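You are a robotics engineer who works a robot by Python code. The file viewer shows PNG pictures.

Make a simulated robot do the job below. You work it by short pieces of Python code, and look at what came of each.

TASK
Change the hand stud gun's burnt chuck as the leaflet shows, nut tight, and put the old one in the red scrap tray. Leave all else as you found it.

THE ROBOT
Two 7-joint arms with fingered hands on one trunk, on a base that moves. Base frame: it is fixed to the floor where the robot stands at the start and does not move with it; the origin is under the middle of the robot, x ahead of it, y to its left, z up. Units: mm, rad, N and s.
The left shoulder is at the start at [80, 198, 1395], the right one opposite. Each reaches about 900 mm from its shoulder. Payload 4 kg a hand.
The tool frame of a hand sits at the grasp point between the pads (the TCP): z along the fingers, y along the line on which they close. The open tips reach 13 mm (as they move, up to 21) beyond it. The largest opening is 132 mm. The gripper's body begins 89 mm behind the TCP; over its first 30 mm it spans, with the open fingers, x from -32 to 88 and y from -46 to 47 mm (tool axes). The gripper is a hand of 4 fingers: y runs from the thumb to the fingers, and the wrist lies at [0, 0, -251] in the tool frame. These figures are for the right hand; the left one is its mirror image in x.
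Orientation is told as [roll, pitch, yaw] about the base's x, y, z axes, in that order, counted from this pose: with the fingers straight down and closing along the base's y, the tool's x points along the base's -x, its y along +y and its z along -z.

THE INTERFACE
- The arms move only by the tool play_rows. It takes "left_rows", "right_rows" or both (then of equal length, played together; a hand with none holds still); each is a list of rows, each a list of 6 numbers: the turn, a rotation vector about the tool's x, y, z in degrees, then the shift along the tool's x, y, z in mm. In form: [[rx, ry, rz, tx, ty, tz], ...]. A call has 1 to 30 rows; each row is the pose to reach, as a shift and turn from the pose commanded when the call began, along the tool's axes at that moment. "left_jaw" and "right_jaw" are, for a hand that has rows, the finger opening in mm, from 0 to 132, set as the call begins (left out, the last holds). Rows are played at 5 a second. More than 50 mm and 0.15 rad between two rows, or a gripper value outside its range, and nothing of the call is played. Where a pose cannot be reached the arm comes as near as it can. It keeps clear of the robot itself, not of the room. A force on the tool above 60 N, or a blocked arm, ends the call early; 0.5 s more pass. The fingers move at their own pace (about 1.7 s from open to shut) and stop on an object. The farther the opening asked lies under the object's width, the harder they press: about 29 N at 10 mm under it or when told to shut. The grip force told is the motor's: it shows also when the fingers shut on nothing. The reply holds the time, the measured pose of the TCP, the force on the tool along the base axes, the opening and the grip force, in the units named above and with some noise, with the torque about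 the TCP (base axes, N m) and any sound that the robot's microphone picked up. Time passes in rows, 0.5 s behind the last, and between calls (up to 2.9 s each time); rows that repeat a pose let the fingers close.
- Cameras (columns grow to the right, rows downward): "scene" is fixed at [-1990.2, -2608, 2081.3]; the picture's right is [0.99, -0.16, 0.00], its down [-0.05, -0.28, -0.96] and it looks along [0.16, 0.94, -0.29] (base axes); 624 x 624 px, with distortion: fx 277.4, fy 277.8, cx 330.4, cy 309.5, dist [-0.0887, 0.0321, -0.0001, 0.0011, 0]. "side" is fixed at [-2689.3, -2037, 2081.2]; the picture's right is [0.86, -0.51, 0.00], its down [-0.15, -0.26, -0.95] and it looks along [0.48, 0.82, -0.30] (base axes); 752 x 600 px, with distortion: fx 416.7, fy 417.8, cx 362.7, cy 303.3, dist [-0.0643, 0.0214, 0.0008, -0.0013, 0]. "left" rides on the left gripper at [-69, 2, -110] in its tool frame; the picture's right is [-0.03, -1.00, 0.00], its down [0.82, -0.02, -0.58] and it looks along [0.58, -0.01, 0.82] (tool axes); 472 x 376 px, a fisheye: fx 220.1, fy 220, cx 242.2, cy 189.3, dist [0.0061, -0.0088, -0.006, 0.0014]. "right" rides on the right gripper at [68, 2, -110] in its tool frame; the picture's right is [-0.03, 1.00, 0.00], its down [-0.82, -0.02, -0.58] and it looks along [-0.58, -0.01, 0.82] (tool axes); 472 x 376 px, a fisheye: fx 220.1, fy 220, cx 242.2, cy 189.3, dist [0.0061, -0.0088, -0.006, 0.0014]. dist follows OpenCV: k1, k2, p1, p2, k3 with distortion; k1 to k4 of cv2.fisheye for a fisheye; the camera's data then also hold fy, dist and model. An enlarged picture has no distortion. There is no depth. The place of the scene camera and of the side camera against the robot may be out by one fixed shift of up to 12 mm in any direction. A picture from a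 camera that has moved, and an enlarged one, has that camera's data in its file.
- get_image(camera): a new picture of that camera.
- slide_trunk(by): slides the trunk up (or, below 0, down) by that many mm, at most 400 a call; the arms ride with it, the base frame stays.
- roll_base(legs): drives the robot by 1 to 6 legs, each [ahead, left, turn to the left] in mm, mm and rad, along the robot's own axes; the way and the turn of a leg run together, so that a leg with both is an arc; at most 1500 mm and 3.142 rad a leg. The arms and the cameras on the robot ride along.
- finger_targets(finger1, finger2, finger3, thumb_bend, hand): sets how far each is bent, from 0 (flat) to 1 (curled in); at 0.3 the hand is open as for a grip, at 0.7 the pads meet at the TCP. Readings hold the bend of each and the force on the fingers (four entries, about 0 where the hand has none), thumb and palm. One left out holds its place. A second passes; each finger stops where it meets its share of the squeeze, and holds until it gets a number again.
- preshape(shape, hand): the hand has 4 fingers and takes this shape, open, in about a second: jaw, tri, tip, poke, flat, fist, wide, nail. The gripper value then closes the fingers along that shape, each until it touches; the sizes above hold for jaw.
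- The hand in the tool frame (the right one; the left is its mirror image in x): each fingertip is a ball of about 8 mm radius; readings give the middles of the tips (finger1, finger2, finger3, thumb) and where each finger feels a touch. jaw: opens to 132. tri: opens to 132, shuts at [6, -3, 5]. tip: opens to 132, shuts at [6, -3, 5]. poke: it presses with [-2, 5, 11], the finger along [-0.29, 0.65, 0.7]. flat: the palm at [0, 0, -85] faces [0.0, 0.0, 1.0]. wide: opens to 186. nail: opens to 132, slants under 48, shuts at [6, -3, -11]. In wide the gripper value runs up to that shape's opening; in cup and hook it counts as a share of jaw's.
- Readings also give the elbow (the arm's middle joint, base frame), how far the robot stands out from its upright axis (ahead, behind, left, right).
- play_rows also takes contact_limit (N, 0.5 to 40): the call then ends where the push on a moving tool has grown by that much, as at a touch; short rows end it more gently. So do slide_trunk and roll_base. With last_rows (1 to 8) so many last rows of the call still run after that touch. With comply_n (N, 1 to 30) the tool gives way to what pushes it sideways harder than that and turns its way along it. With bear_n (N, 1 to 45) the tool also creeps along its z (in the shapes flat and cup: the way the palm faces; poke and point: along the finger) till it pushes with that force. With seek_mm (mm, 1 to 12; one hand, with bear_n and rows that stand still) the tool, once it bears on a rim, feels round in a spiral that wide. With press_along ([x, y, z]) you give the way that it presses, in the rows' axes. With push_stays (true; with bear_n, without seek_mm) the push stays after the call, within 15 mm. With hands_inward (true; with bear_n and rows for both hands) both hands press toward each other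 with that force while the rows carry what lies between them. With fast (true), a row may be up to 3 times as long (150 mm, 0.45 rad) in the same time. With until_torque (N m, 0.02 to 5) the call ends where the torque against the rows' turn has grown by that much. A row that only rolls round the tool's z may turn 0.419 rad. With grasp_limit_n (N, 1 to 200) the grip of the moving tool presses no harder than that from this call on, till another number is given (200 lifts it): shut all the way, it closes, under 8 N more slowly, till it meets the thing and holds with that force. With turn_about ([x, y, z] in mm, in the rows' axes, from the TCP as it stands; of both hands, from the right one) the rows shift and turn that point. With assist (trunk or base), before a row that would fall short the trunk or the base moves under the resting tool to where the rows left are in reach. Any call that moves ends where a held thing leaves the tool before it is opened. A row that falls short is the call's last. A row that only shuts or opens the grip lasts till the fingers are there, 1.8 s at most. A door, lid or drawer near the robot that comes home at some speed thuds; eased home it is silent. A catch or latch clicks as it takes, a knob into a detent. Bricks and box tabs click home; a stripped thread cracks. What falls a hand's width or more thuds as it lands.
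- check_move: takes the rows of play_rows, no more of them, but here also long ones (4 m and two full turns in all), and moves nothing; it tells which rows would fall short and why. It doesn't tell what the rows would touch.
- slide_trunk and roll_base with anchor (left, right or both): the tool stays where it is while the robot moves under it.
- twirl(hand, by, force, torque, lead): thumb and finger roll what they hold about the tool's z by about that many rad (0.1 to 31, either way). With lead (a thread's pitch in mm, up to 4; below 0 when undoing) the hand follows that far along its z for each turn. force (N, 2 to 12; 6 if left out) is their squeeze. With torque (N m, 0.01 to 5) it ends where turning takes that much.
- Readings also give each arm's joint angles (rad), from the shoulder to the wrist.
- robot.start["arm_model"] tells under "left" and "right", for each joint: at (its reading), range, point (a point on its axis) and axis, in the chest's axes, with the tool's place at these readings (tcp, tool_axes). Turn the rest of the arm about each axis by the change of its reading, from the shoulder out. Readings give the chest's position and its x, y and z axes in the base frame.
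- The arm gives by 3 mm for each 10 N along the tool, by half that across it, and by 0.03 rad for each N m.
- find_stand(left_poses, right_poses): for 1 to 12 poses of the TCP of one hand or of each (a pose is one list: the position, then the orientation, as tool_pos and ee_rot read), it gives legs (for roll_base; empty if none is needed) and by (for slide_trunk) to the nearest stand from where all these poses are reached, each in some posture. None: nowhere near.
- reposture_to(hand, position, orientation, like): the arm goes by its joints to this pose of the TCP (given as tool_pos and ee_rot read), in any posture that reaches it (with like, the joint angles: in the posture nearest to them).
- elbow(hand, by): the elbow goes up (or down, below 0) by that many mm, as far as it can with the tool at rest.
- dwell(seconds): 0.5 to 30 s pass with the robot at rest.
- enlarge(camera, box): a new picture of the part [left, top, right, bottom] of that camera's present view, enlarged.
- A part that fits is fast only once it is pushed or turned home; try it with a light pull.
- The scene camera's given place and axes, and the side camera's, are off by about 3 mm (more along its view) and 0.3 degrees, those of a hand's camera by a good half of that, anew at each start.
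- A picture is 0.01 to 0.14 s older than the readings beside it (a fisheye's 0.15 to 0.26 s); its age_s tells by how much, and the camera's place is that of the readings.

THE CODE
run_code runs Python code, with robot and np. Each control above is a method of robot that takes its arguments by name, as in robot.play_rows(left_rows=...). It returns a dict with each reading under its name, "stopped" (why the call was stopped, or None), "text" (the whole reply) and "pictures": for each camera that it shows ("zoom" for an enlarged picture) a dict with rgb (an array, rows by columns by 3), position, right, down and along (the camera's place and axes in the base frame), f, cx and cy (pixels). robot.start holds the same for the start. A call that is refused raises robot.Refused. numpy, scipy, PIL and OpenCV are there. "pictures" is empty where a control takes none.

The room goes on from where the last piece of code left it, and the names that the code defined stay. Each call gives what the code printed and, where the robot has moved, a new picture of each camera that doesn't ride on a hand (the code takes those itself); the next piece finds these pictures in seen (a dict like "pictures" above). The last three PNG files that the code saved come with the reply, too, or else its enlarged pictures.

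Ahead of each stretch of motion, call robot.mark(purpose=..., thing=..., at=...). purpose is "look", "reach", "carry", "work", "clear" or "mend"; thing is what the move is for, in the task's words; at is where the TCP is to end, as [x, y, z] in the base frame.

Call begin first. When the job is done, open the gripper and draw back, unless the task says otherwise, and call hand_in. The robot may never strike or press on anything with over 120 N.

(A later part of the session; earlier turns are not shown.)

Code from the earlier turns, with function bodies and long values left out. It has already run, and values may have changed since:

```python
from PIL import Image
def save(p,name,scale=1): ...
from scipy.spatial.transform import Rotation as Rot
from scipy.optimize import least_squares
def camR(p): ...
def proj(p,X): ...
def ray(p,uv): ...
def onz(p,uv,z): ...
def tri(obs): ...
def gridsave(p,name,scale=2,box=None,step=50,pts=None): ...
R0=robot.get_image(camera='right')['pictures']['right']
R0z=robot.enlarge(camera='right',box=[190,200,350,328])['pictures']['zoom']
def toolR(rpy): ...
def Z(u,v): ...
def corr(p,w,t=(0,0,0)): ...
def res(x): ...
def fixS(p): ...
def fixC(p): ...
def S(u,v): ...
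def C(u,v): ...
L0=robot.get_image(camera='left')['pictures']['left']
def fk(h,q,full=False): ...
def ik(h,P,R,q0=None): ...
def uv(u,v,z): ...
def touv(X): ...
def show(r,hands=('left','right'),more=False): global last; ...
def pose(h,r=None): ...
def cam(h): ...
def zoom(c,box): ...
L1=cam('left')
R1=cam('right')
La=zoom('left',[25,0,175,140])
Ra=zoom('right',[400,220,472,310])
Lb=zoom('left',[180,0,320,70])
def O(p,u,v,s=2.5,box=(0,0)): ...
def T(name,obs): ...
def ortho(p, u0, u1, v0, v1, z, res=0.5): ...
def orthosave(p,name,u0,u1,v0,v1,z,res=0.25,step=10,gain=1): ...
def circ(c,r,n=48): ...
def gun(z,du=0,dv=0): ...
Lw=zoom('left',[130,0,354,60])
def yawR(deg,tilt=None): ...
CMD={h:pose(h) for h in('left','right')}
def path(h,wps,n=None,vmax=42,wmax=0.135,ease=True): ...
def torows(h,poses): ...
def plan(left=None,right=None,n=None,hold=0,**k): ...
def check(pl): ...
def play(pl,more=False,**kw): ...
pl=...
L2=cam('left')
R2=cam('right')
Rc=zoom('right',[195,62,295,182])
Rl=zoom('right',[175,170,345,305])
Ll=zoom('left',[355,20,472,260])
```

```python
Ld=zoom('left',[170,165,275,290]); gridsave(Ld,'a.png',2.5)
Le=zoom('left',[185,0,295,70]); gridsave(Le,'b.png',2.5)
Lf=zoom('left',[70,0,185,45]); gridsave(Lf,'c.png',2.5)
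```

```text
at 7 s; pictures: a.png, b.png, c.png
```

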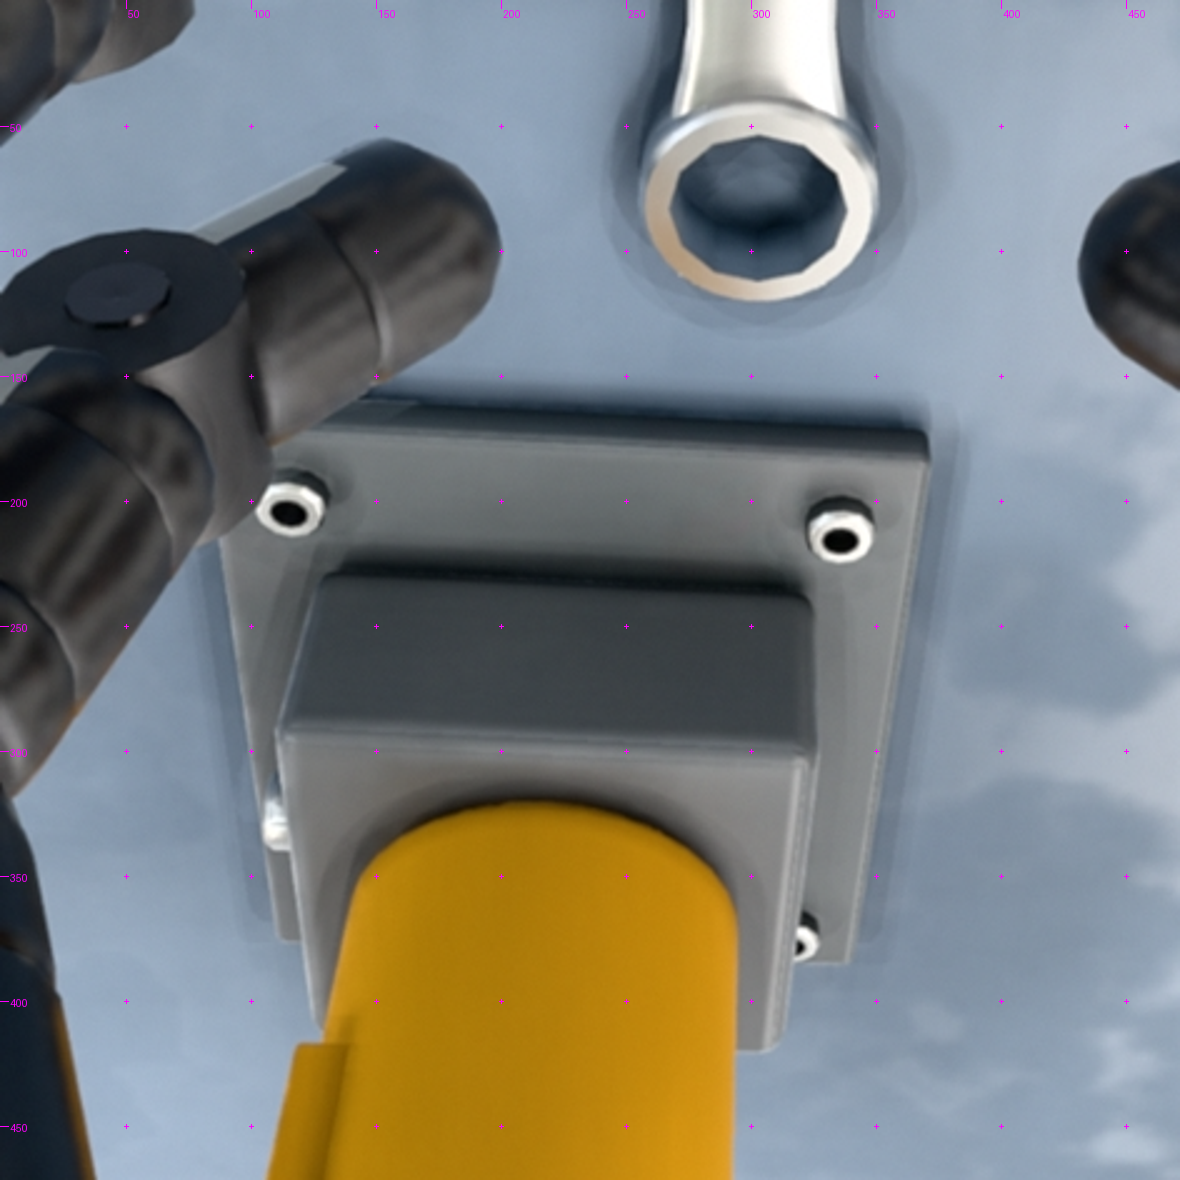

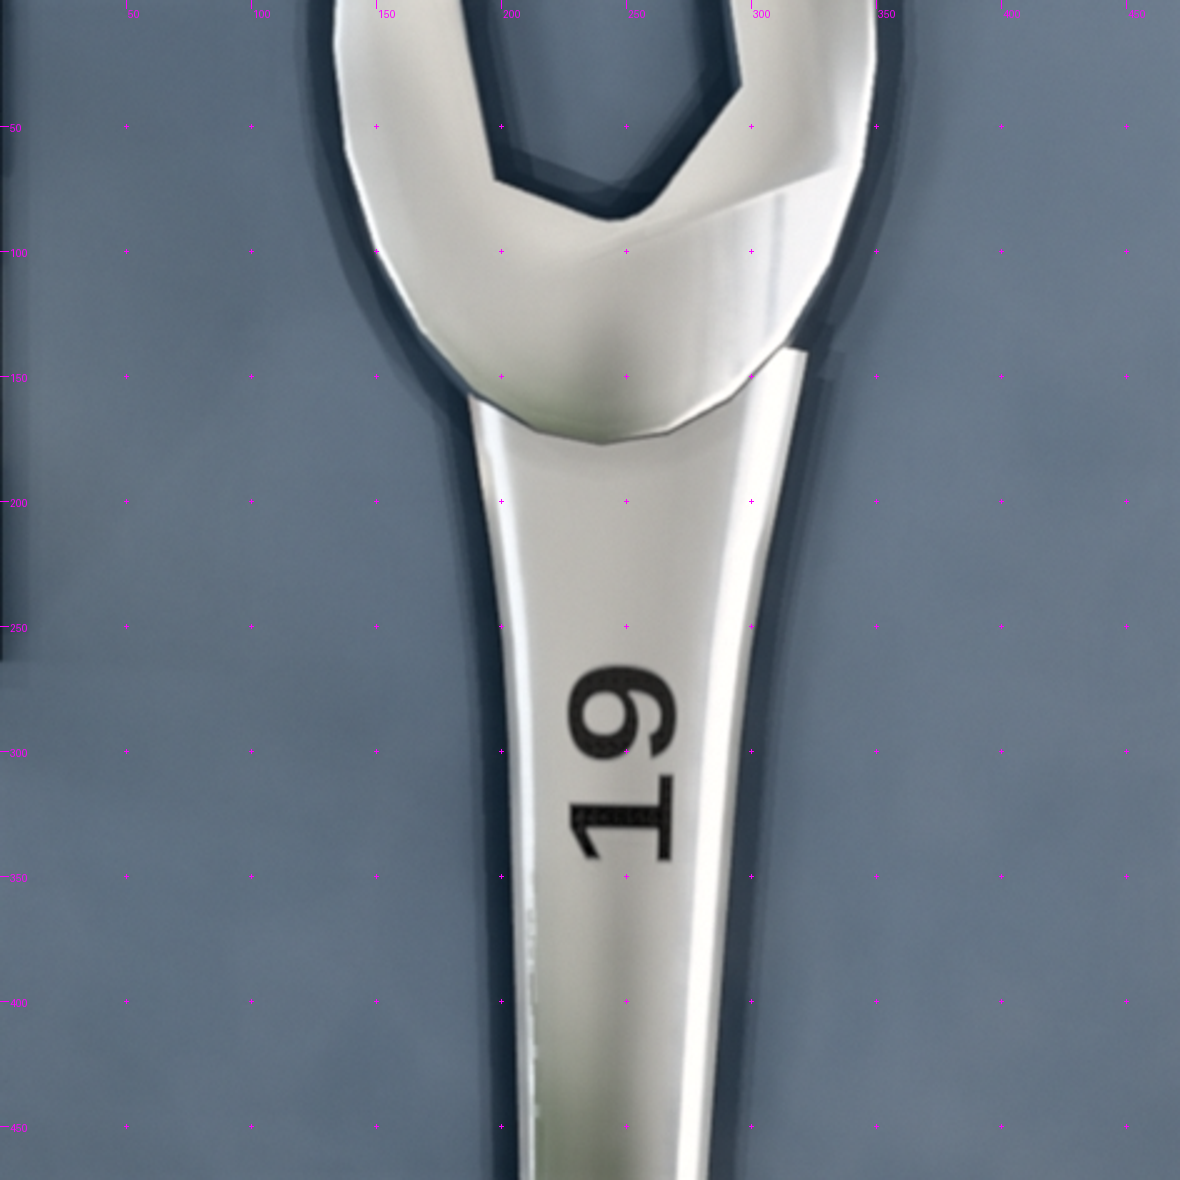

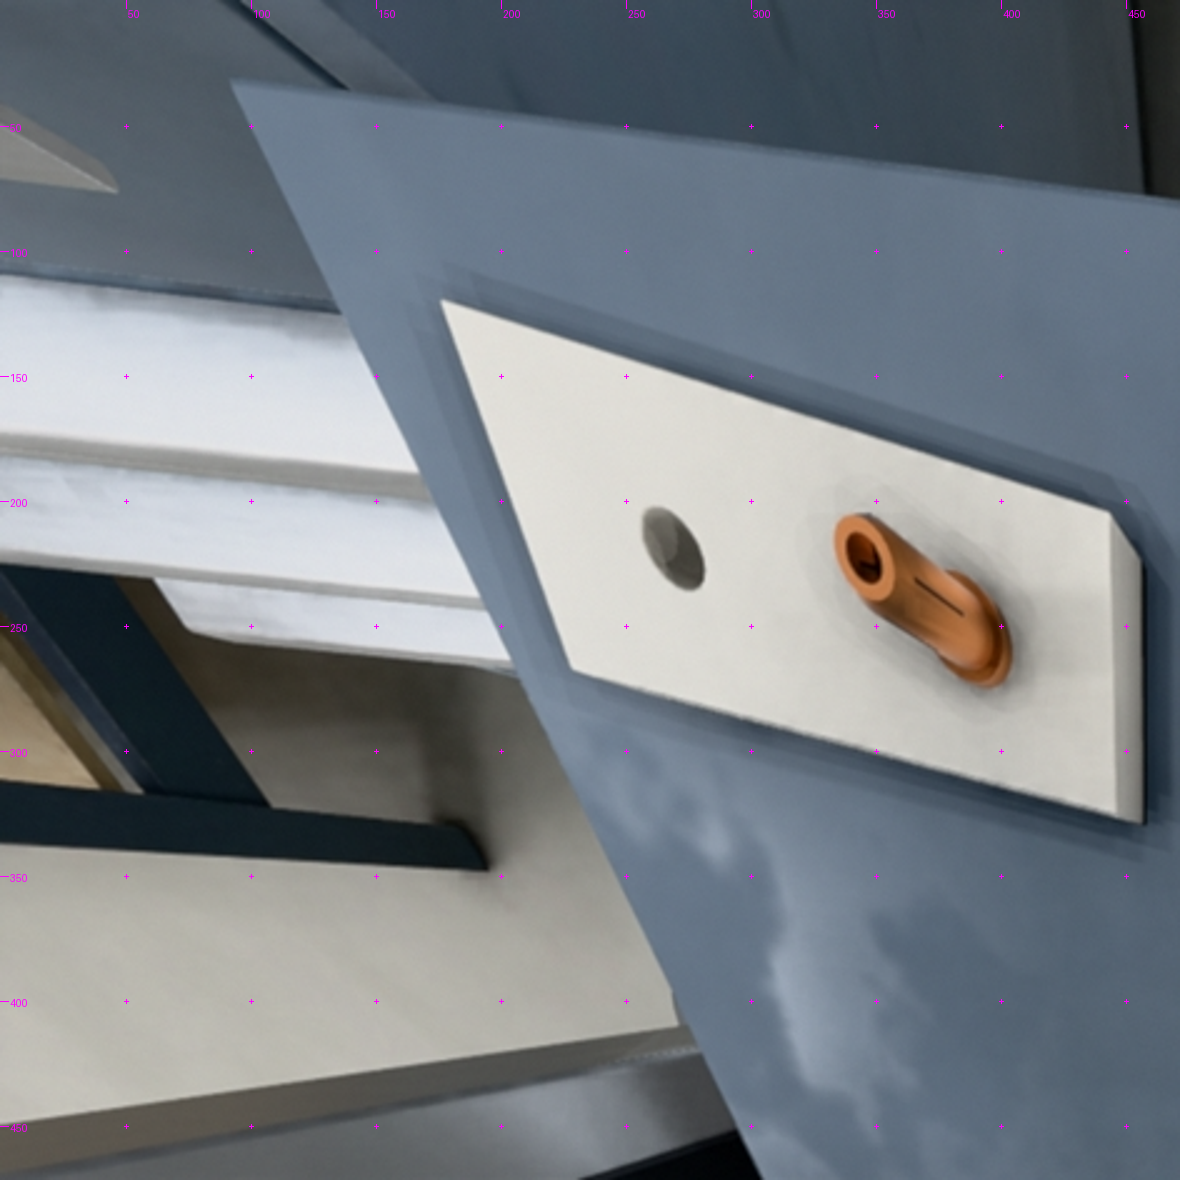

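```python
MNOM={'left':(np.array([-68.6,1.8,-110.2]),None),'right':(np.array([68.0,2.1,-109.6]),None)}
def orth(M):
    u,s,vt=np.linalg.svd(M); return u@vt
def meanRot(h,prs):
    return orth(sum(toolR(r[h+'_ee_rot']).T@camR(p).T for r,p in prs))
ST={}   # station -> (hand, reading pose, cam pic)
def station(name,h,p,r=None):
    ST[name]=dict(h=h,read=pose(h,r),cp=np.array(p['position']),cR=camR(p).T)
r1=dict(left_tool_pos=[508.5,-174.8,985.5],left_ee_rot=[0.002,0.004,-0.394],right_tool_pos=[343.5,-462.3,986.5],right_ee_rot=[0.002,0.005,-0.395])
station('L0','left',L0,robot.start); station('R0','right',R0,robot.start); station('L1','left',L1,r1); station('R1','right',R1,r1); station('L2','left',L2); station('R2','right',R2)
def upd_nom():
    for h in MNOM:
        ss=[s for s in ST.values() if s['h']==h]
        MNOM[h]=(MNOM[h][0],orth(sum(s['read'][1].T@s['cR'] for s in ss)))
upd_nom()
OBS=[]
def ob(stn,p,name,u,v,s=2.5,box=(0,0),w=1.):
    OBS.append((stn,{k:x for k,x in p.items() if k!='rgb'},name,np.array([u/s-.5+box[0],v/s-.5+box[1]]),w))
for a in [('R0',R0z,'bFR',555,354),('R0',R0z,'bFL',843,437),('R0',R0z,'ring',872,585),
  ('L1',Lb,'bFR',888,777),('L1',Lb,'bFL',240,740),('L1',Lw,'bBL',403,247),('L1',La,'bBL',1166,408),('L1',La,'ring',950,493),('L1',La,'nchuck',320,877),('L1',La,'hole',544,1050),
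  ('L1',La,'jawA',205,457),('L1',La,'jawB',299,571),('L1',La,'blkA',521,1108),('L1',La,'blkB',637,1129),('L1',La,'blkC',322,755),('L1',La,'blkD',483,787),
  ('R2',Rc,'bFR',270,204),('R2',Rc,'bFL',891,200),('R2',Rc,'bBL',850,686),('R2',Rc,'pinF',477,783),('R2',Rc,'pinL',813,966),('R2',Rc,'pinR',488,1130),('R2',Rc,'ochuck',594,961),
  ('R1',Ra,'pinF',1031,365),('R1',Ra,'pinL',1064,384),('R1',Ra,'pinR',916,403),('R1',Ra,'ochuck',999,382),
  ('L2',Ld,'bFL',289,513),('L2',Ld,'bBL',841,540),('L2',Ld,'ring',758,208),('L2',Le,'jawA',742,85),('L2',Le,'jawB',496,180),('L2',Lf,'nchuck',864,557),('L2',Lf,'hole',674,548),
  ('L2',Lf,'blkA',441,298),('L2',Lf,'blkB',571,669),('L2',Lf,'blkC',1110,512),('L2',Lf,'blkD',1116,812)]: ob(*a)
MT={h:np.zeros(6) for h in MNOM}; LM={}; SP={}
def campose(h,P,R,m=None):
    m=MT[h] if m is None else m
    return P+R@(MNOM[h][0]+m[:3]), R@Rot.from_rotvec(m[3:]).as_matrix()@MNOM[h][1]
def setcam(p,cp,cR):
    q=dict(p); q['position']=cp; q['right'],q['down'],q['along']=cR.T; return q
EXTRA=[]
def BA(verbose=True):
    sn=list(ST); ln=sorted(set(o[2] for o in OBS))
    def given(s):
        h=s['h']; R=s['cR']@MNOM[h][1].T; return s['cp']-R@MNOM[h][0],R
    for n in ln:
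        if n not in LM:
            oo=[(o[1],o[3]) for o in OBS if o[2]==n]
            LM[n]=tri(oo)[0]
    x0=np.r_[MT['left'],MT['right'],np.zeros(6*len(sn)),np.concatenate([LM[n] for n in ln])]
    def unpack(x):
        mt={'left':x[:6],'right':x[6:12]}; sp={}
        for i,n in enumerate(sn):
            d=x[12+6*i:18+6*i]; P,R=ST[n]['read']; sp[n]=(P+d[:3],Rot.from_rotvec(d[3:]).as_matrix()@R)
        k=12+6*len(sn); lm={n:x[k+3*i:k+3*i+3] for i,n in enumerate(ln)}
        return mt,sp,lm
    def f(x,parts=False):
        mt,sp,lm=unpack(x); r=[]; cams={n:campose(ST[n]['h'],*sp[n],mt[ST[n]['h']]) for n in sn}
        for stn,p,n,q,w in OBS:
            cp,cR=cams[stn]
            X=lm[n] if not n.startswith('@') else sp[stn][0]+sp[stn][1]@lm[n]
            c=cR.T@(X-cp); r.append((np.array([p['f']*c[0]/c[2]+p['cx'],p['f']*c[1]/c[2]+p['cy']])-q)/0.5*w)
        if parts: return r
        for h in mt: r+= [mt[h][:3]/1.5, mt[h][3:]/0.003]
        for n in sn:
            for P,R in (ST[n]['read'],given(ST[n])):
                r+=[(sp[n][0]-P)/0.8, Rot.from_matrix(sp[n][1]@R.T).as_rotvec()/0.0018]
        r.append(np.array([lm['bFR'][2]-lm['bFL'][2],lm['bBL'][2]-lm['bFL'][2]])/0.1)
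        for e in EXTRA: r.append(np.atleast_1d(e(mt,sp,lm)))
        return np.concatenate(r)
    s=least_squares(f,x0,x_scale='jac'); mt,sp,lm=unpack(s.x); MT.update(mt); SP.update(sp); LM.update(lm)
    if verbose:
        print('cost',s.cost,len(s.fun)-len(s.x))
        for h in MT: print(h,MT[h][:3],np.degrees(MT[h][3:]))
        for n in ln: print(n,touv(LM[n]) if n[0]!='@' else LM[n])
        for n in sn: print(n,touv(SP[n][0]),touv(SP[n][0]-ST[n]['read'][0]))
        for o,rr_ in zip(OBS,f(s.x,True)):
            if np.linalg.norm(rr_)>2: print('  big',o[0],o[2],rr_)
def fixH(p,stn): return setcam(p,*campose(ST[stn]['h'],*SP[stn]))
BA()
print('axis',touv((LM['bFR']+LM['bBL'])/2),touv((LM['pinF']+LM['pinL']+LM['pinR'])/3))
```

```text
cost 21.67069887544737 66
left [2.34 0.12 0.85] [-0.11  0.06 -0.04]
right [ 0.69 -0.26 -0.82] [-0.01 -0.04 -0.19]
bBL [692.57  79.   853.63]
bFL [616.79  80.   853.62]
bFR [615.43 -15.48 853.62]
blkA [526.59 335.53 863.78]
blkB [520.55 296.25 864.17]
blkC [624.26 320.86 863.34]
blkD [618.28 281.78 862.84]
hole [547.71 312.42 863.65]
jawA [680.86 317.55 848.55]
jawB [662.49 311.65 848.62]
nchuck [596.84 304.93 894.82]
ochuck [ 654.14   31.9  1034.5 ]
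pinF [ 637.55   22.56 1035.31]
pinL [ 654.72   50.83 1034.96]
pinR [ 670.69   22.05 1035.26]
ring [678.72 133.94 852.86]
L0 [346.61 175.4  987.14] [-0.01 -0.49 -0.26]
R0 [ 436.55 -143.65  986.2 ] [-0.14  0.47 -1.2 ]
L1 [536.45  35.59 986.35] [-0.05 -0.36  0.85]
R1 [ 496.36 -293.09  985.98] [ 0.53 -0.06 -0.52]
L2 [678.37 199.58 930.93] [-0.12 -0.75 -0.27]
R2 [ 649.41   29.04 1069.58] [-0.36 -0.4  -0.32]
  big R0 ring [ 1.84 -0.82]
axis [654.    31.76 853.63] [ 654.32   31.81 1035.18]
at 7 s; pictures: none, as the robot has not moved
```

```python
G=np.array([654.2,31.8])
pts=np.vstack([circ(gun(z),r) for z,r in((1023,24.5),(982,24.5),(968,24.5))])
gridsave(Ra,'a.png',4,box=[230,20,460,180],step=0,pts=proj(fixH(Ra,'R1'),pts))
def ballpts(p,c,r=8,n=24):
    d=c-p['position']; d/=np.linalg.norm(d); a=np.cross(d,[0,0,1.]); a/=np.linalg.norm(a); b=np.cross(d,a); t=np.linspace(0,2*np.pi,n,endpoint=False)
    return c+r*(np.outer(np.cos(t),a)+np.outer(np.sin(t),b))
Rt=fixH(zoom('right',[135,100,350,230]),'R2'); P,R=SP['R2']
pts2=np.vstack([ballpts(Rt,P+R@np.array([sx*18,sy*50.05,5])) for sx in(1,-1) for sy in (1,-1)]+[pts])
gridsave(Rt,'b.png',3,box=[0,80,472,360],step=0,pts=proj(Rt,pts2))
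Lt=fixH(zoom('left',[170,115,315,215]),'L2'); P,R=SP['L2']
pts2=np.vstack([ballpts(Lt,P+R@np.array([sx*18,sy*30.05,5])) for sx in(1,-1) for sy in (1,-1)])
gridsave(Lt,'c.png',3,box=[0,60,472,400],step=0,pts=proj(Lt,pts2))
```

```text
at 7 s; pictures: a.png, b.png, c.png
```

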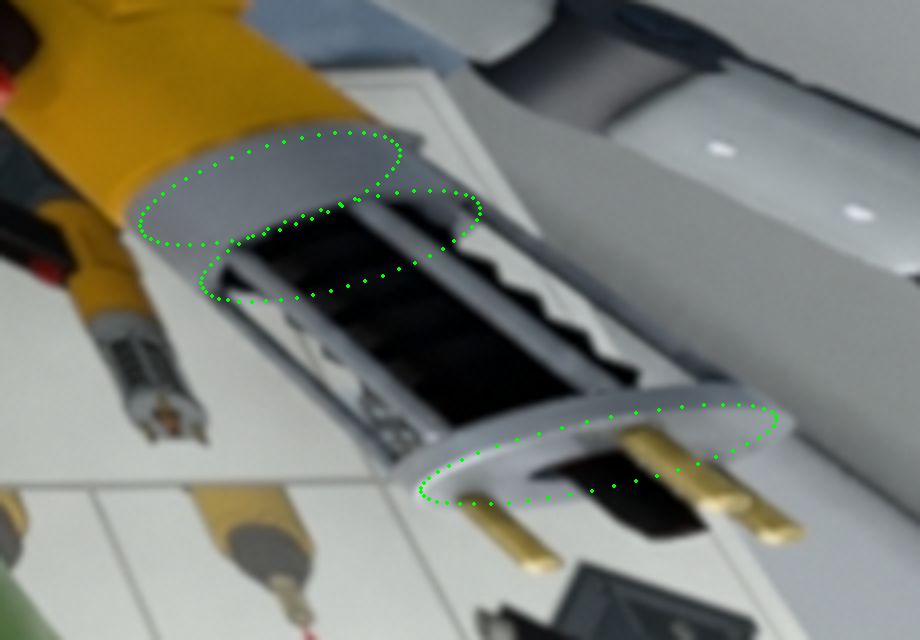

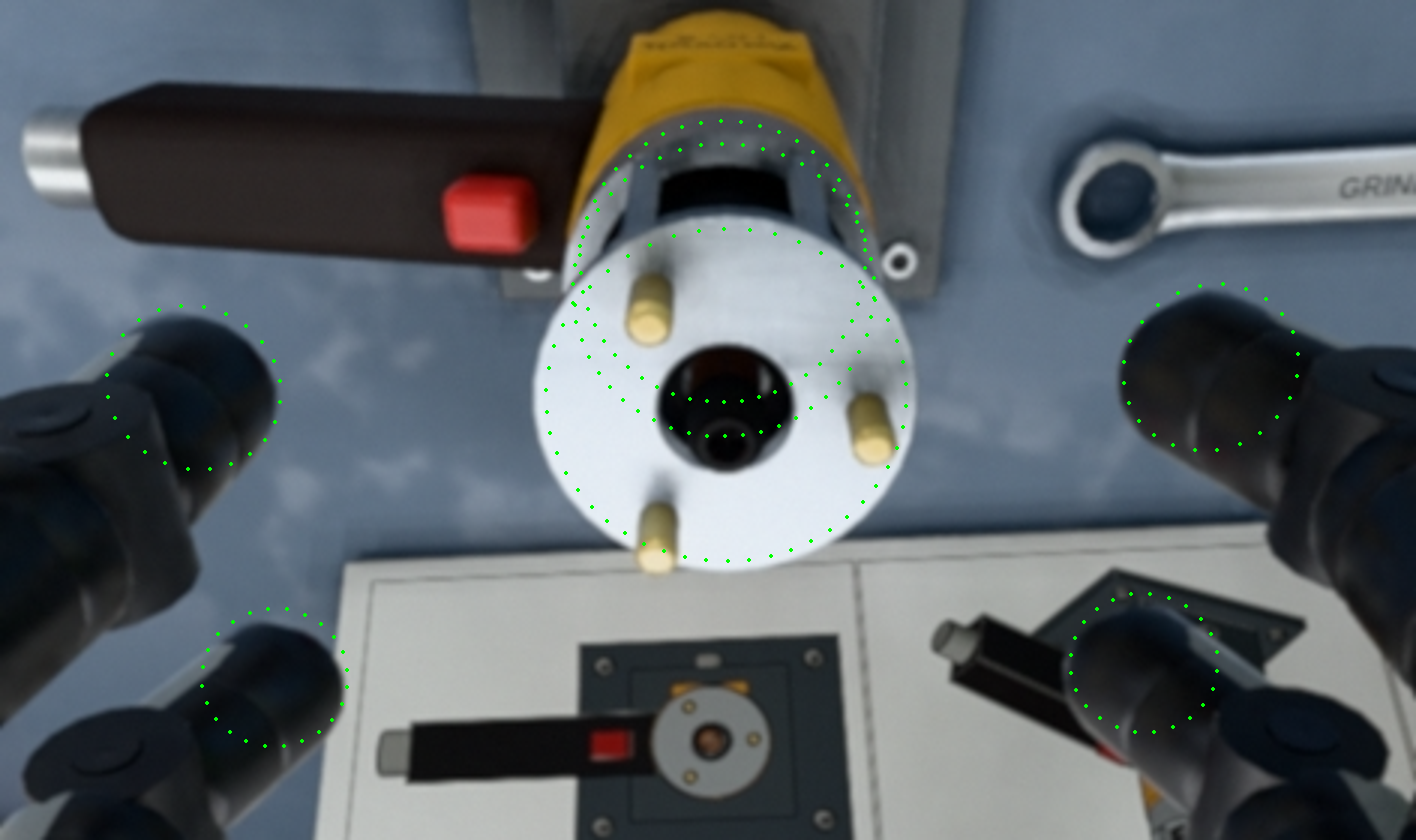

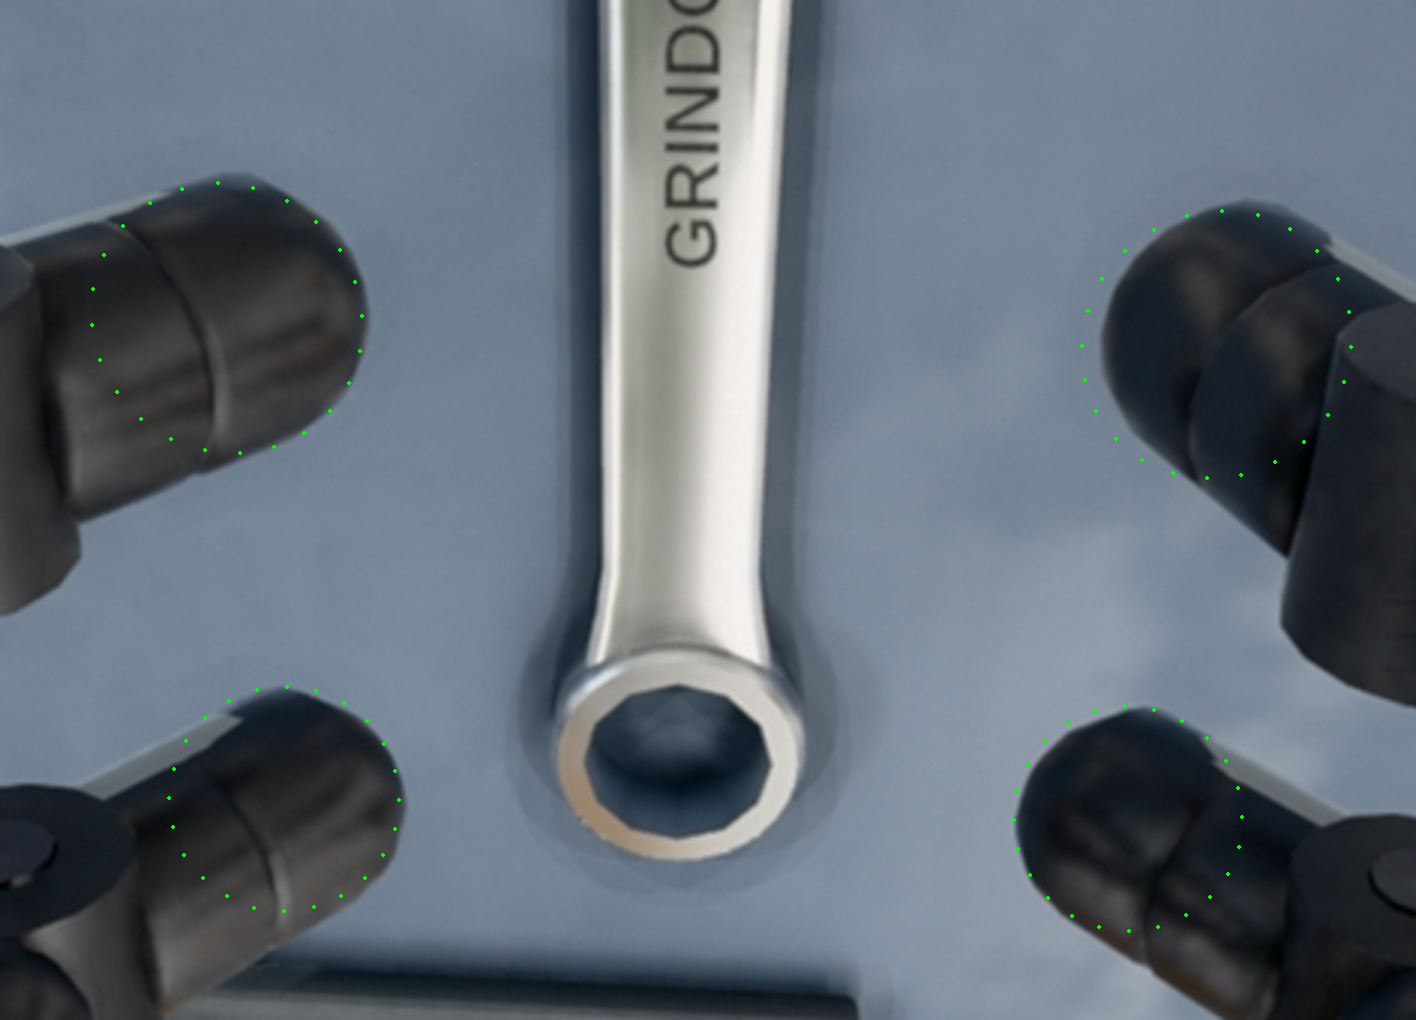

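```python
CMD['right']=(SP['R2'][0]+uv(0.7,0.3,0.1),SP['R2'][1]); CMD['left']=SP['L2']
robot.mark(purpose='reach',thing='cage on the stud gun nose',at=list(gun(980)))
r=play(plan(right=[(gun(1045),yawR(0)),(gun(980),yawR(0))],n=6),right_jaw=62)
r=play(plan(right=[(gun(980),yawR(0))],n=1),right_jaw=26,more=True)
R3=cam('right'); station('R3','right',R3); gridsave(R3,'a.png',2)
Sg=zoom('side',[575,290,620,334]); gridsave(Sg,'b.png',1.5)
```

```text
t 8.3 stopped: None
right pos [617.7, -224.2, 982.8] uv [656.31  32.73 982.8 ] rot [-0.001, -0.002, -0.396] F [0.1, 0.1, -0.1] M [-0.04, -0.01, -0.03] open 61.7 grip 0.0
   err [2.11 0.93 2.8 ] [-0.1  -0.08  0.11]
t 10.1 stopped: None
right pos [617.2, -224.5, 980.4] uv [655.97  32.26 980.4 ] rot [-0.001, 0.0, -0.393] F [0.9, -0.2, -2.1] M [0.01, 0.05, 0.08] open 37.1 grip 28.8
   q [-0.478, 0.141, 0.784, 0.998, 2.166, 2.484, 1.075] tips [[18.5, 24.5, 3.8], [-18.0, 22.3, 3.3], [-17.8, -22.2, 4.3], [18.7, -24.8, 4.0]] ff [27.0, 23.8, 24.3, 0.0, 26.6, 0.0] bend [0.6, 0.62, 0.62, 0.58]
  | right_touch: [[16.9, 21.9, 4.3], [-16.6, 18.7, 4.0], [-15.7, -18.7, 3.9], [15.5, -20.8, 4.4]]
   err [1.77 0.46 0.4 ] [-0.05  0.02  0.29]
at 10 s; pictures: scene, side, a.png, b.png
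```

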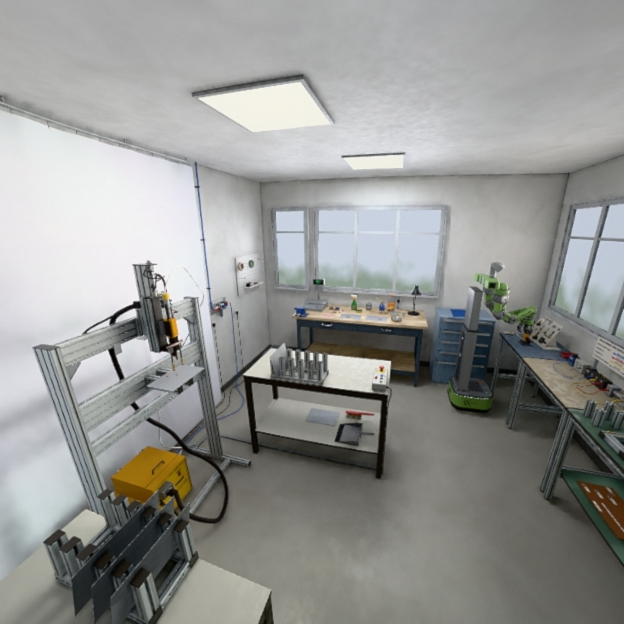

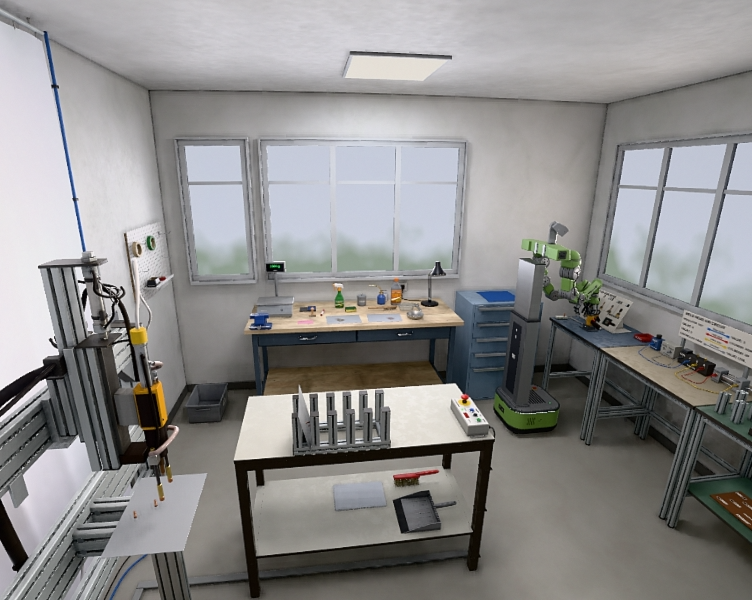

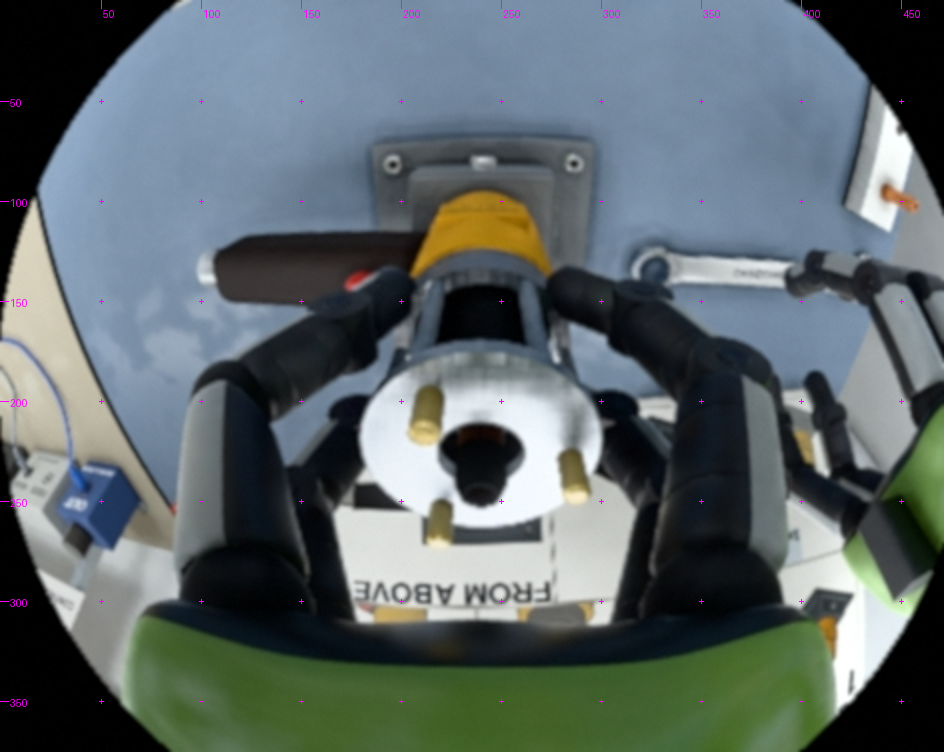

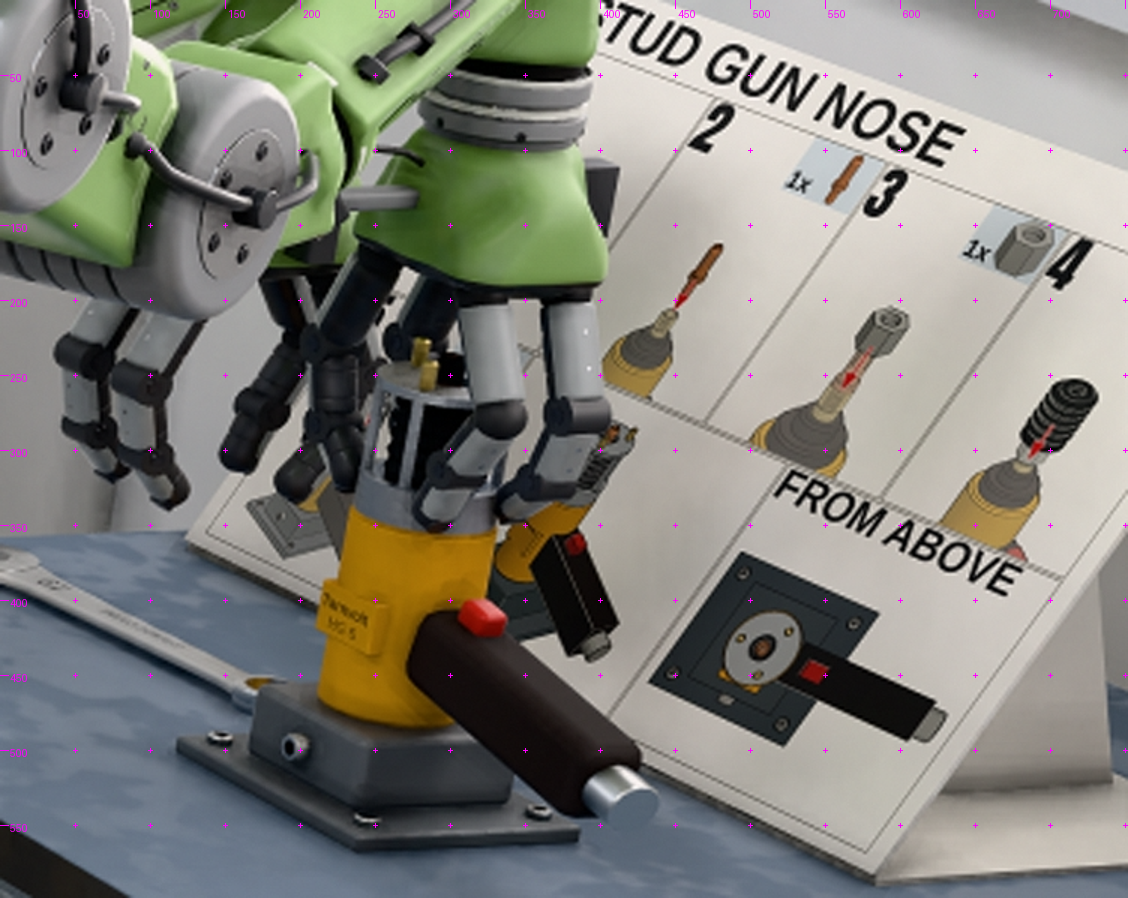

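```python
R3z=zoom('right',[165,65,320,285]); gridsave(R3z,'a.png',2.5)
cage_grip=CMD['right']
robot.mark(purpose='work',thing='cage on the stud gun nose',at=list(gun(1000)))
r=play(plan(right=[(gun(1000),yawR(0))],n=6,ease=False),contact_limit=35,more=True)
R4z=zoom('right',[165,65,320,285]); gridsave(R4z,'b.png',2.5)
```

```text
t 12.6 stopped: None
right pos [616.8, -224.2, 1002.0] uv [ 655.48   32.38 1002.  ] rot [-0.001, -0.002, -0.401] F [-0.4, 0.1, -1.0] M [0.01, 0.0, 0.04] open 37.0 grip 29.1
   q [-0.48, 0.127, 0.859, 0.974, 2.103, 2.566, 1.021] tips [[18.5, 24.5, 3.8], [-18.0, 22.3, 3.3], [-17.8, -22.2, 4.3], [20.0, -25.1, 3.6]] ff [27.9, 25.8, 24.5, 0.2, 30.5, 0.0] bend [0.6, 0.62, 0.62, 0.58]
  | right_touch: [[15.9, 22.0, 3.5], [-15.6, 17.7, 4.5], [-14.7, -19.0, 4.3], [17.0, -21.5, 4.6]]
   err [1.28 0.58 2.  ] [-0.1  -0.08 -0.17]
at 13 s; pictures: scene, side, a.png, b.png
```

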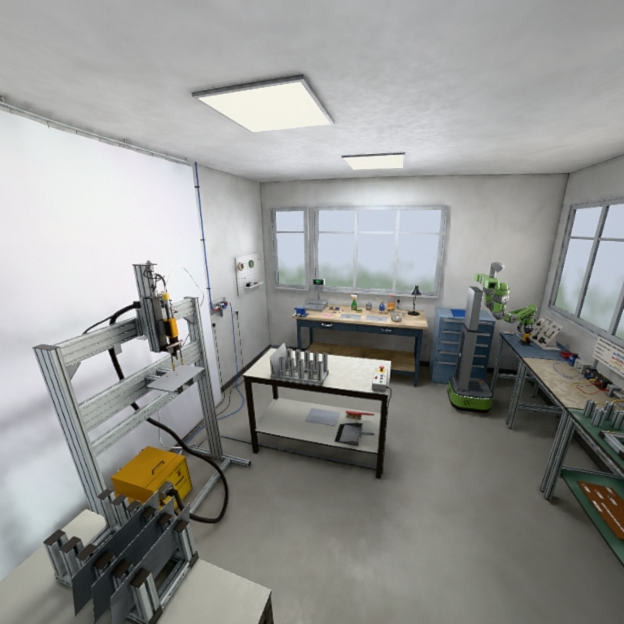

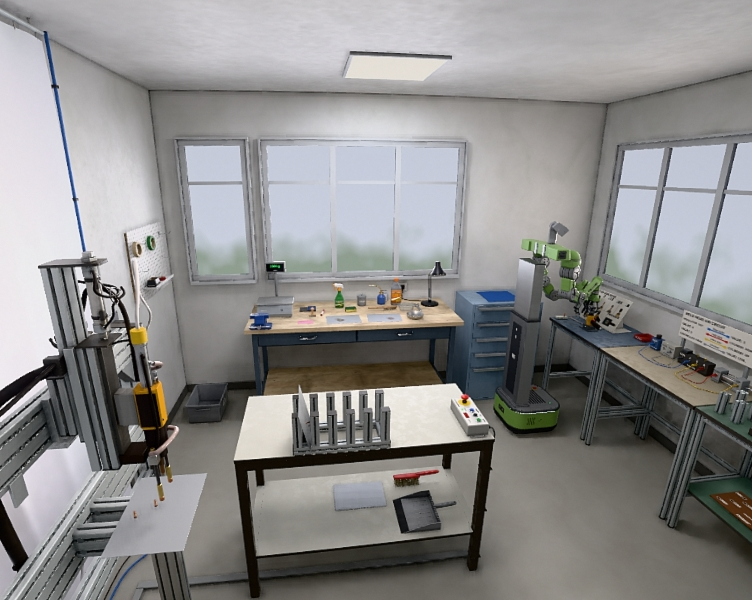

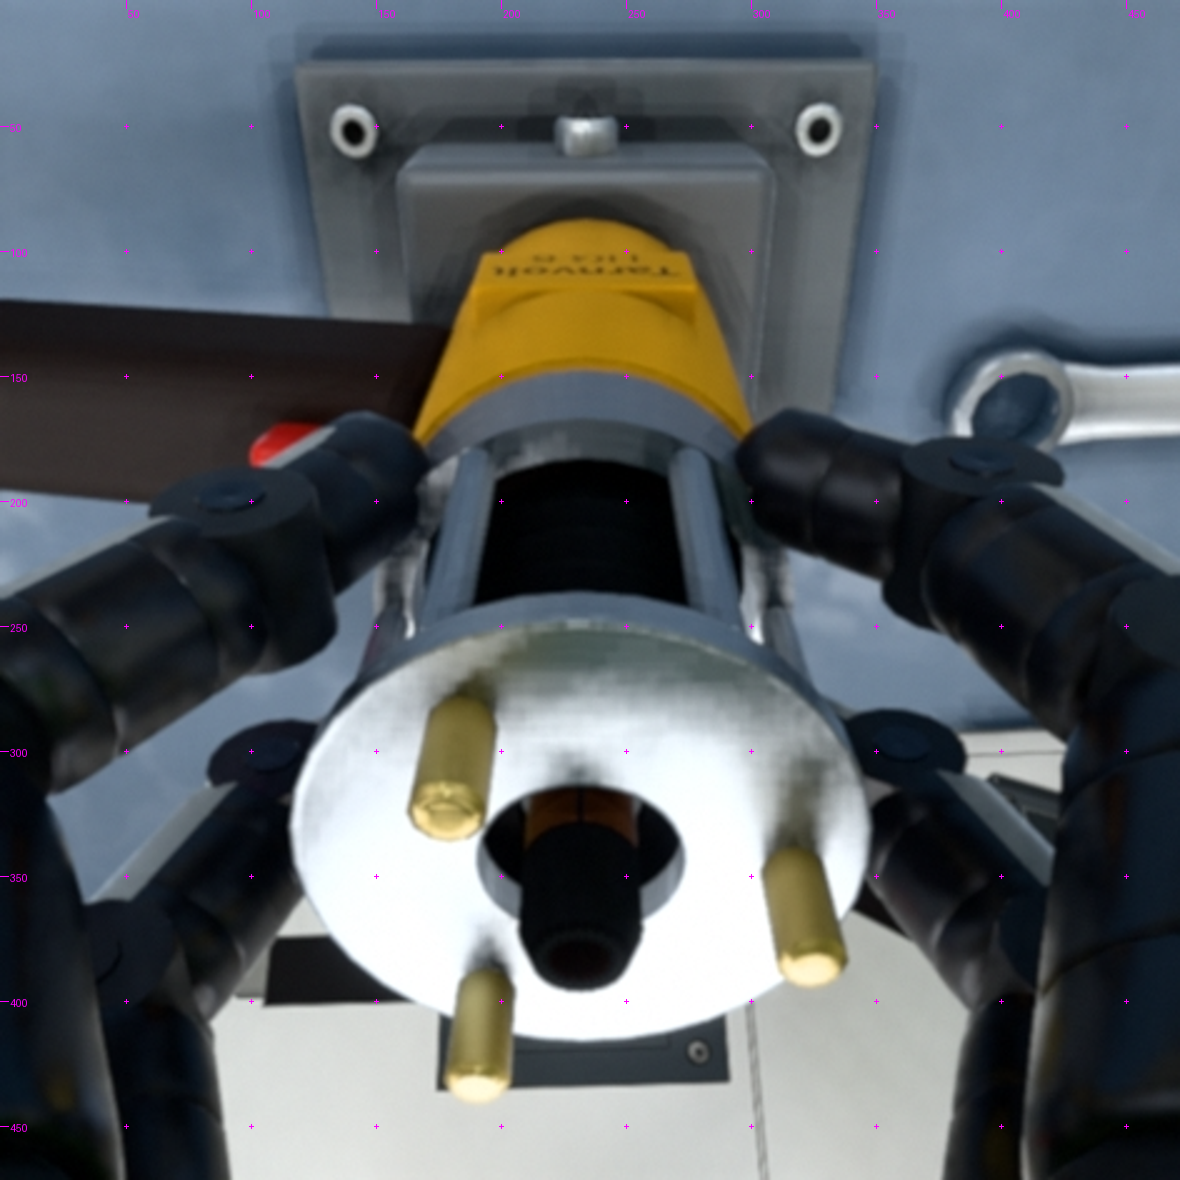

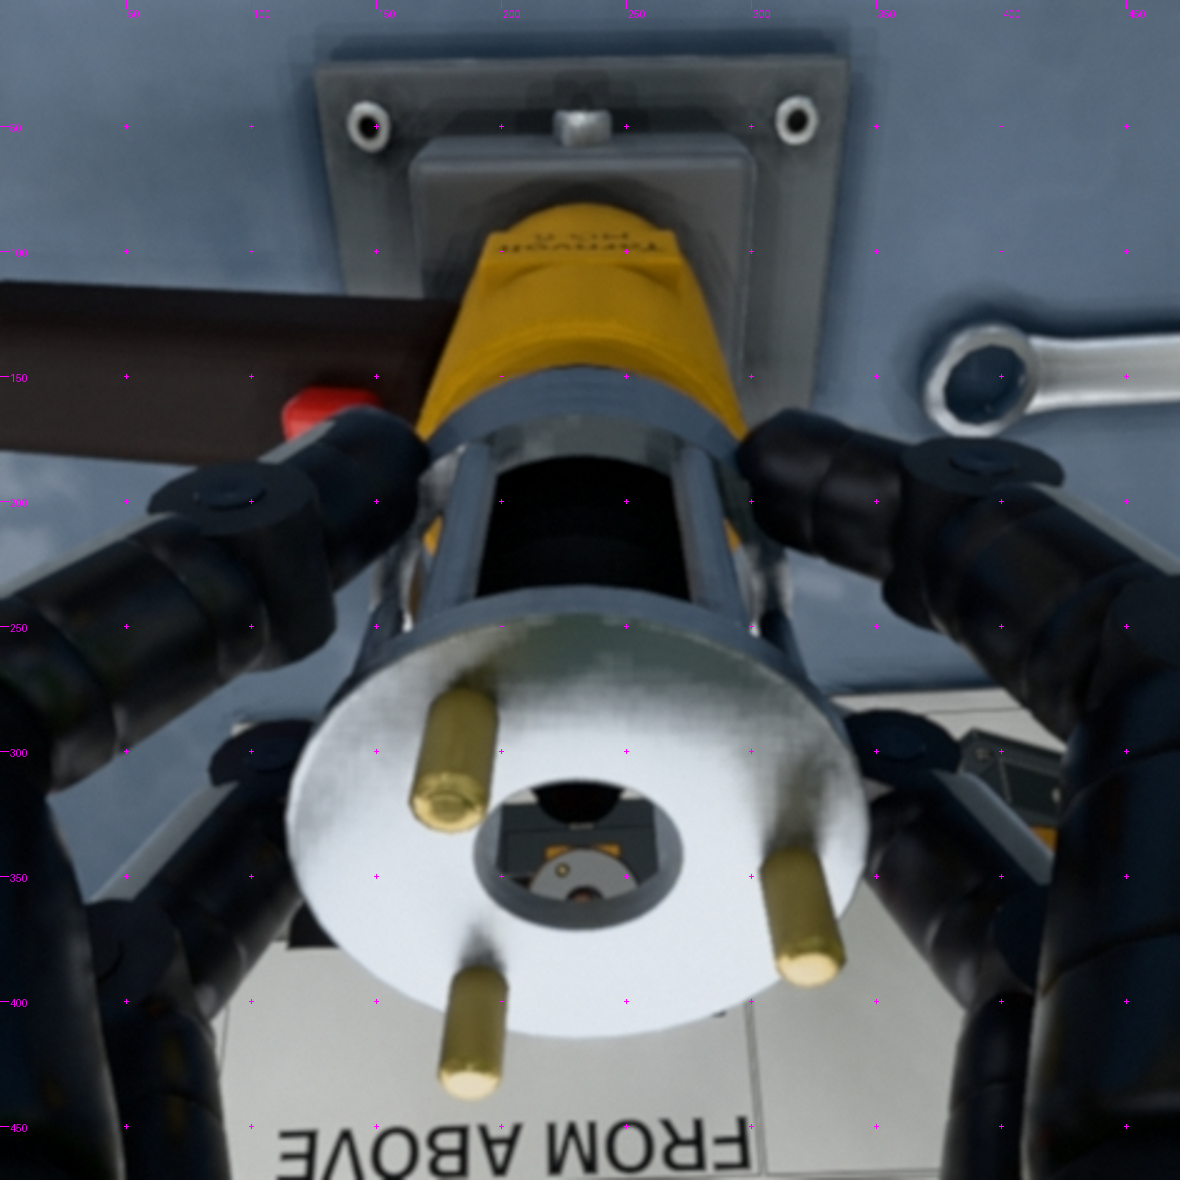

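```python
CAGE=np.array([735.,-215.])
robot.mark(purpose='carry',thing='cage',at=list(uv(*CAGE,854)))
pl=plan(right=[(gun(1058),yawR(0)),(uv(668,-30,1066),yawR(0)),(uv(720,-185,1000),yawR(0)),(uv(*CAGE,920),yawR(0)),(uv(*CAGE,863),yawR(0))],vmax=36)
print([touv(p).round() for p,R in pl['right']]); check(pl)
```

```text
[array([ 654.,   32., 1009.]), array([ 654.,   32., 1034.]), array([ 656.,   22., 1062.]), array([ 664.,  -11., 1065.]), array([ 672.,  -45., 1065.]), array([ 682.,  -77., 1059.]), array([ 692., -109., 1049.]), array([ 702., -138., 1035.]), array([ 712., -166., 1018.]), array([ 722., -189.,  994.]), array([ 730., -205.,  965.]), array([ 735., -214.,  932.]), array([ 735., -215.,  897.]), array([ 735., -215.,  872.]), array([ 735., -215.,  863.])]
15 rows: every row is in reach
right fingertips at the last pose, as now bent (base frame): [[589.0, -451.0, 861.0], [621.0, -469.0, 861.0], [604.0, -509.0, 861.0], [568.0, -497.0, 861.0]]
at 13 s; pictures: scene, side
```

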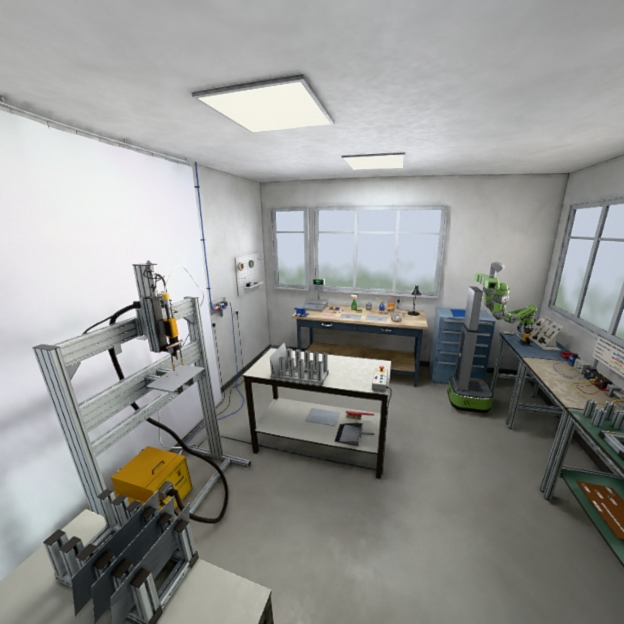

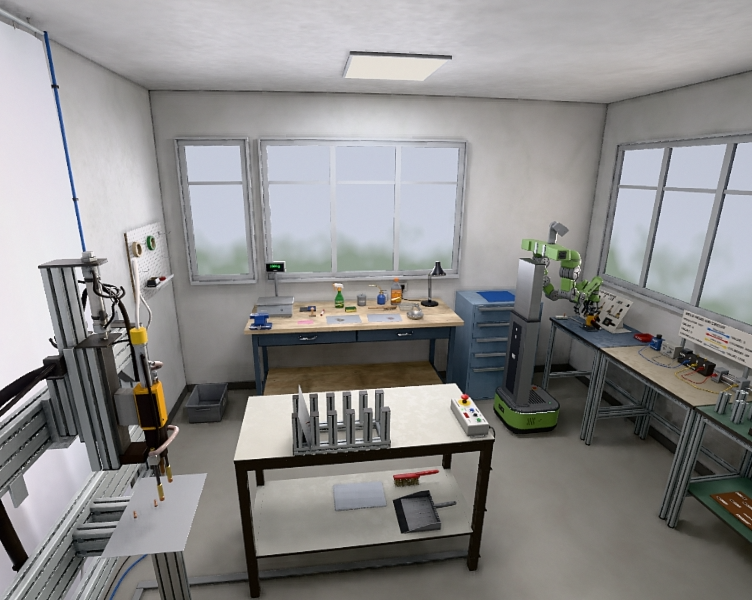

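```python
def seg(h,start,wps,n=None,**k):
    old=CMD[h]; CMD[h]=start
    try: return path(h,wps,n or path(h,wps,None,**k),**k)
    finally: CMD[h]=old
up=[(gun(z),yawR(0)) for z in (1010,1028,1046,1058)]
ps=up+seg('right',up[-1],[(uv(660,0,1065),yawR(0)),(uv(720,-185,1000),yawR(0)),(uv(*CAGE,920),yawR(0)),(uv(*CAGE,863),yawR(0))],vmax=38)
r=play({'right':ps})
r=play(plan(right=[(uv(*CAGE,849),yawR(0))],n=7,ease=False),contact_limit=3,more=True)
R5z=zoom('right',[165,65,320,285]); gridsave(R5z,'a.png',2.5)
Sg=zoom('side',[575,295,645,350]); gridsave(Sg,'b.png',1.5)
```

```text
t 16.6 stopped: None
right pos [595.7, -485.2, 865.9] uv [ 737.19 -216.4   865.9 ] rot [0.0, 0.0, -0.401] F [0.6, -0.2, -1.4] M [0.02, -0.03, -0.02] open 37.0 grip 28.6
  | right_touch: [[15.6, 22.1, 3.9], [-15.7, 17.9, 4.3], [-14.8, -19.2, 4.5], [17.6, -21.4, 3.7]]
   err [ 2.19 -1.4   2.9 ] [ 0.    0.   -0.17]
t 18.5 stopped: stopped in row 7 (right hand): the force on the tool changed by as much as was asked; the commanded pose now lies on the row's line, as far along as the tool got
right pos [596.6, -483.8, 853.8] uv [ 737.48 -214.76  853.8 ] rot [0.0, 0.0, -0.401] F [0.9, -0.9, 0.2] M [-0.02, -0.03, -0.01] open 37.1 grip 28.6
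   q [0.054, 0.307, 0.559, 0.649, 2.566, 1.827, 0.949] tips [[17.7, 25.2, 3.6], [-17.8, 22.3, 4.3], [-17.9, -21.2, 4.1], [19.3, -25.3, 4.2]] ff [31.0, 27.6, 31.4, 0.0, 38.4, 0.0] bend [0.6, 0.62, 0.62, 0.58]
  | right_touch: [[15.6, 21.9, 4.4], [-16.4, 17.8, 3.9], [-15.7, -19.4, 4.7], [17.0, -21.0, 4.2]]
at 19 s; pictures: scene, side, a.png, b.png
```

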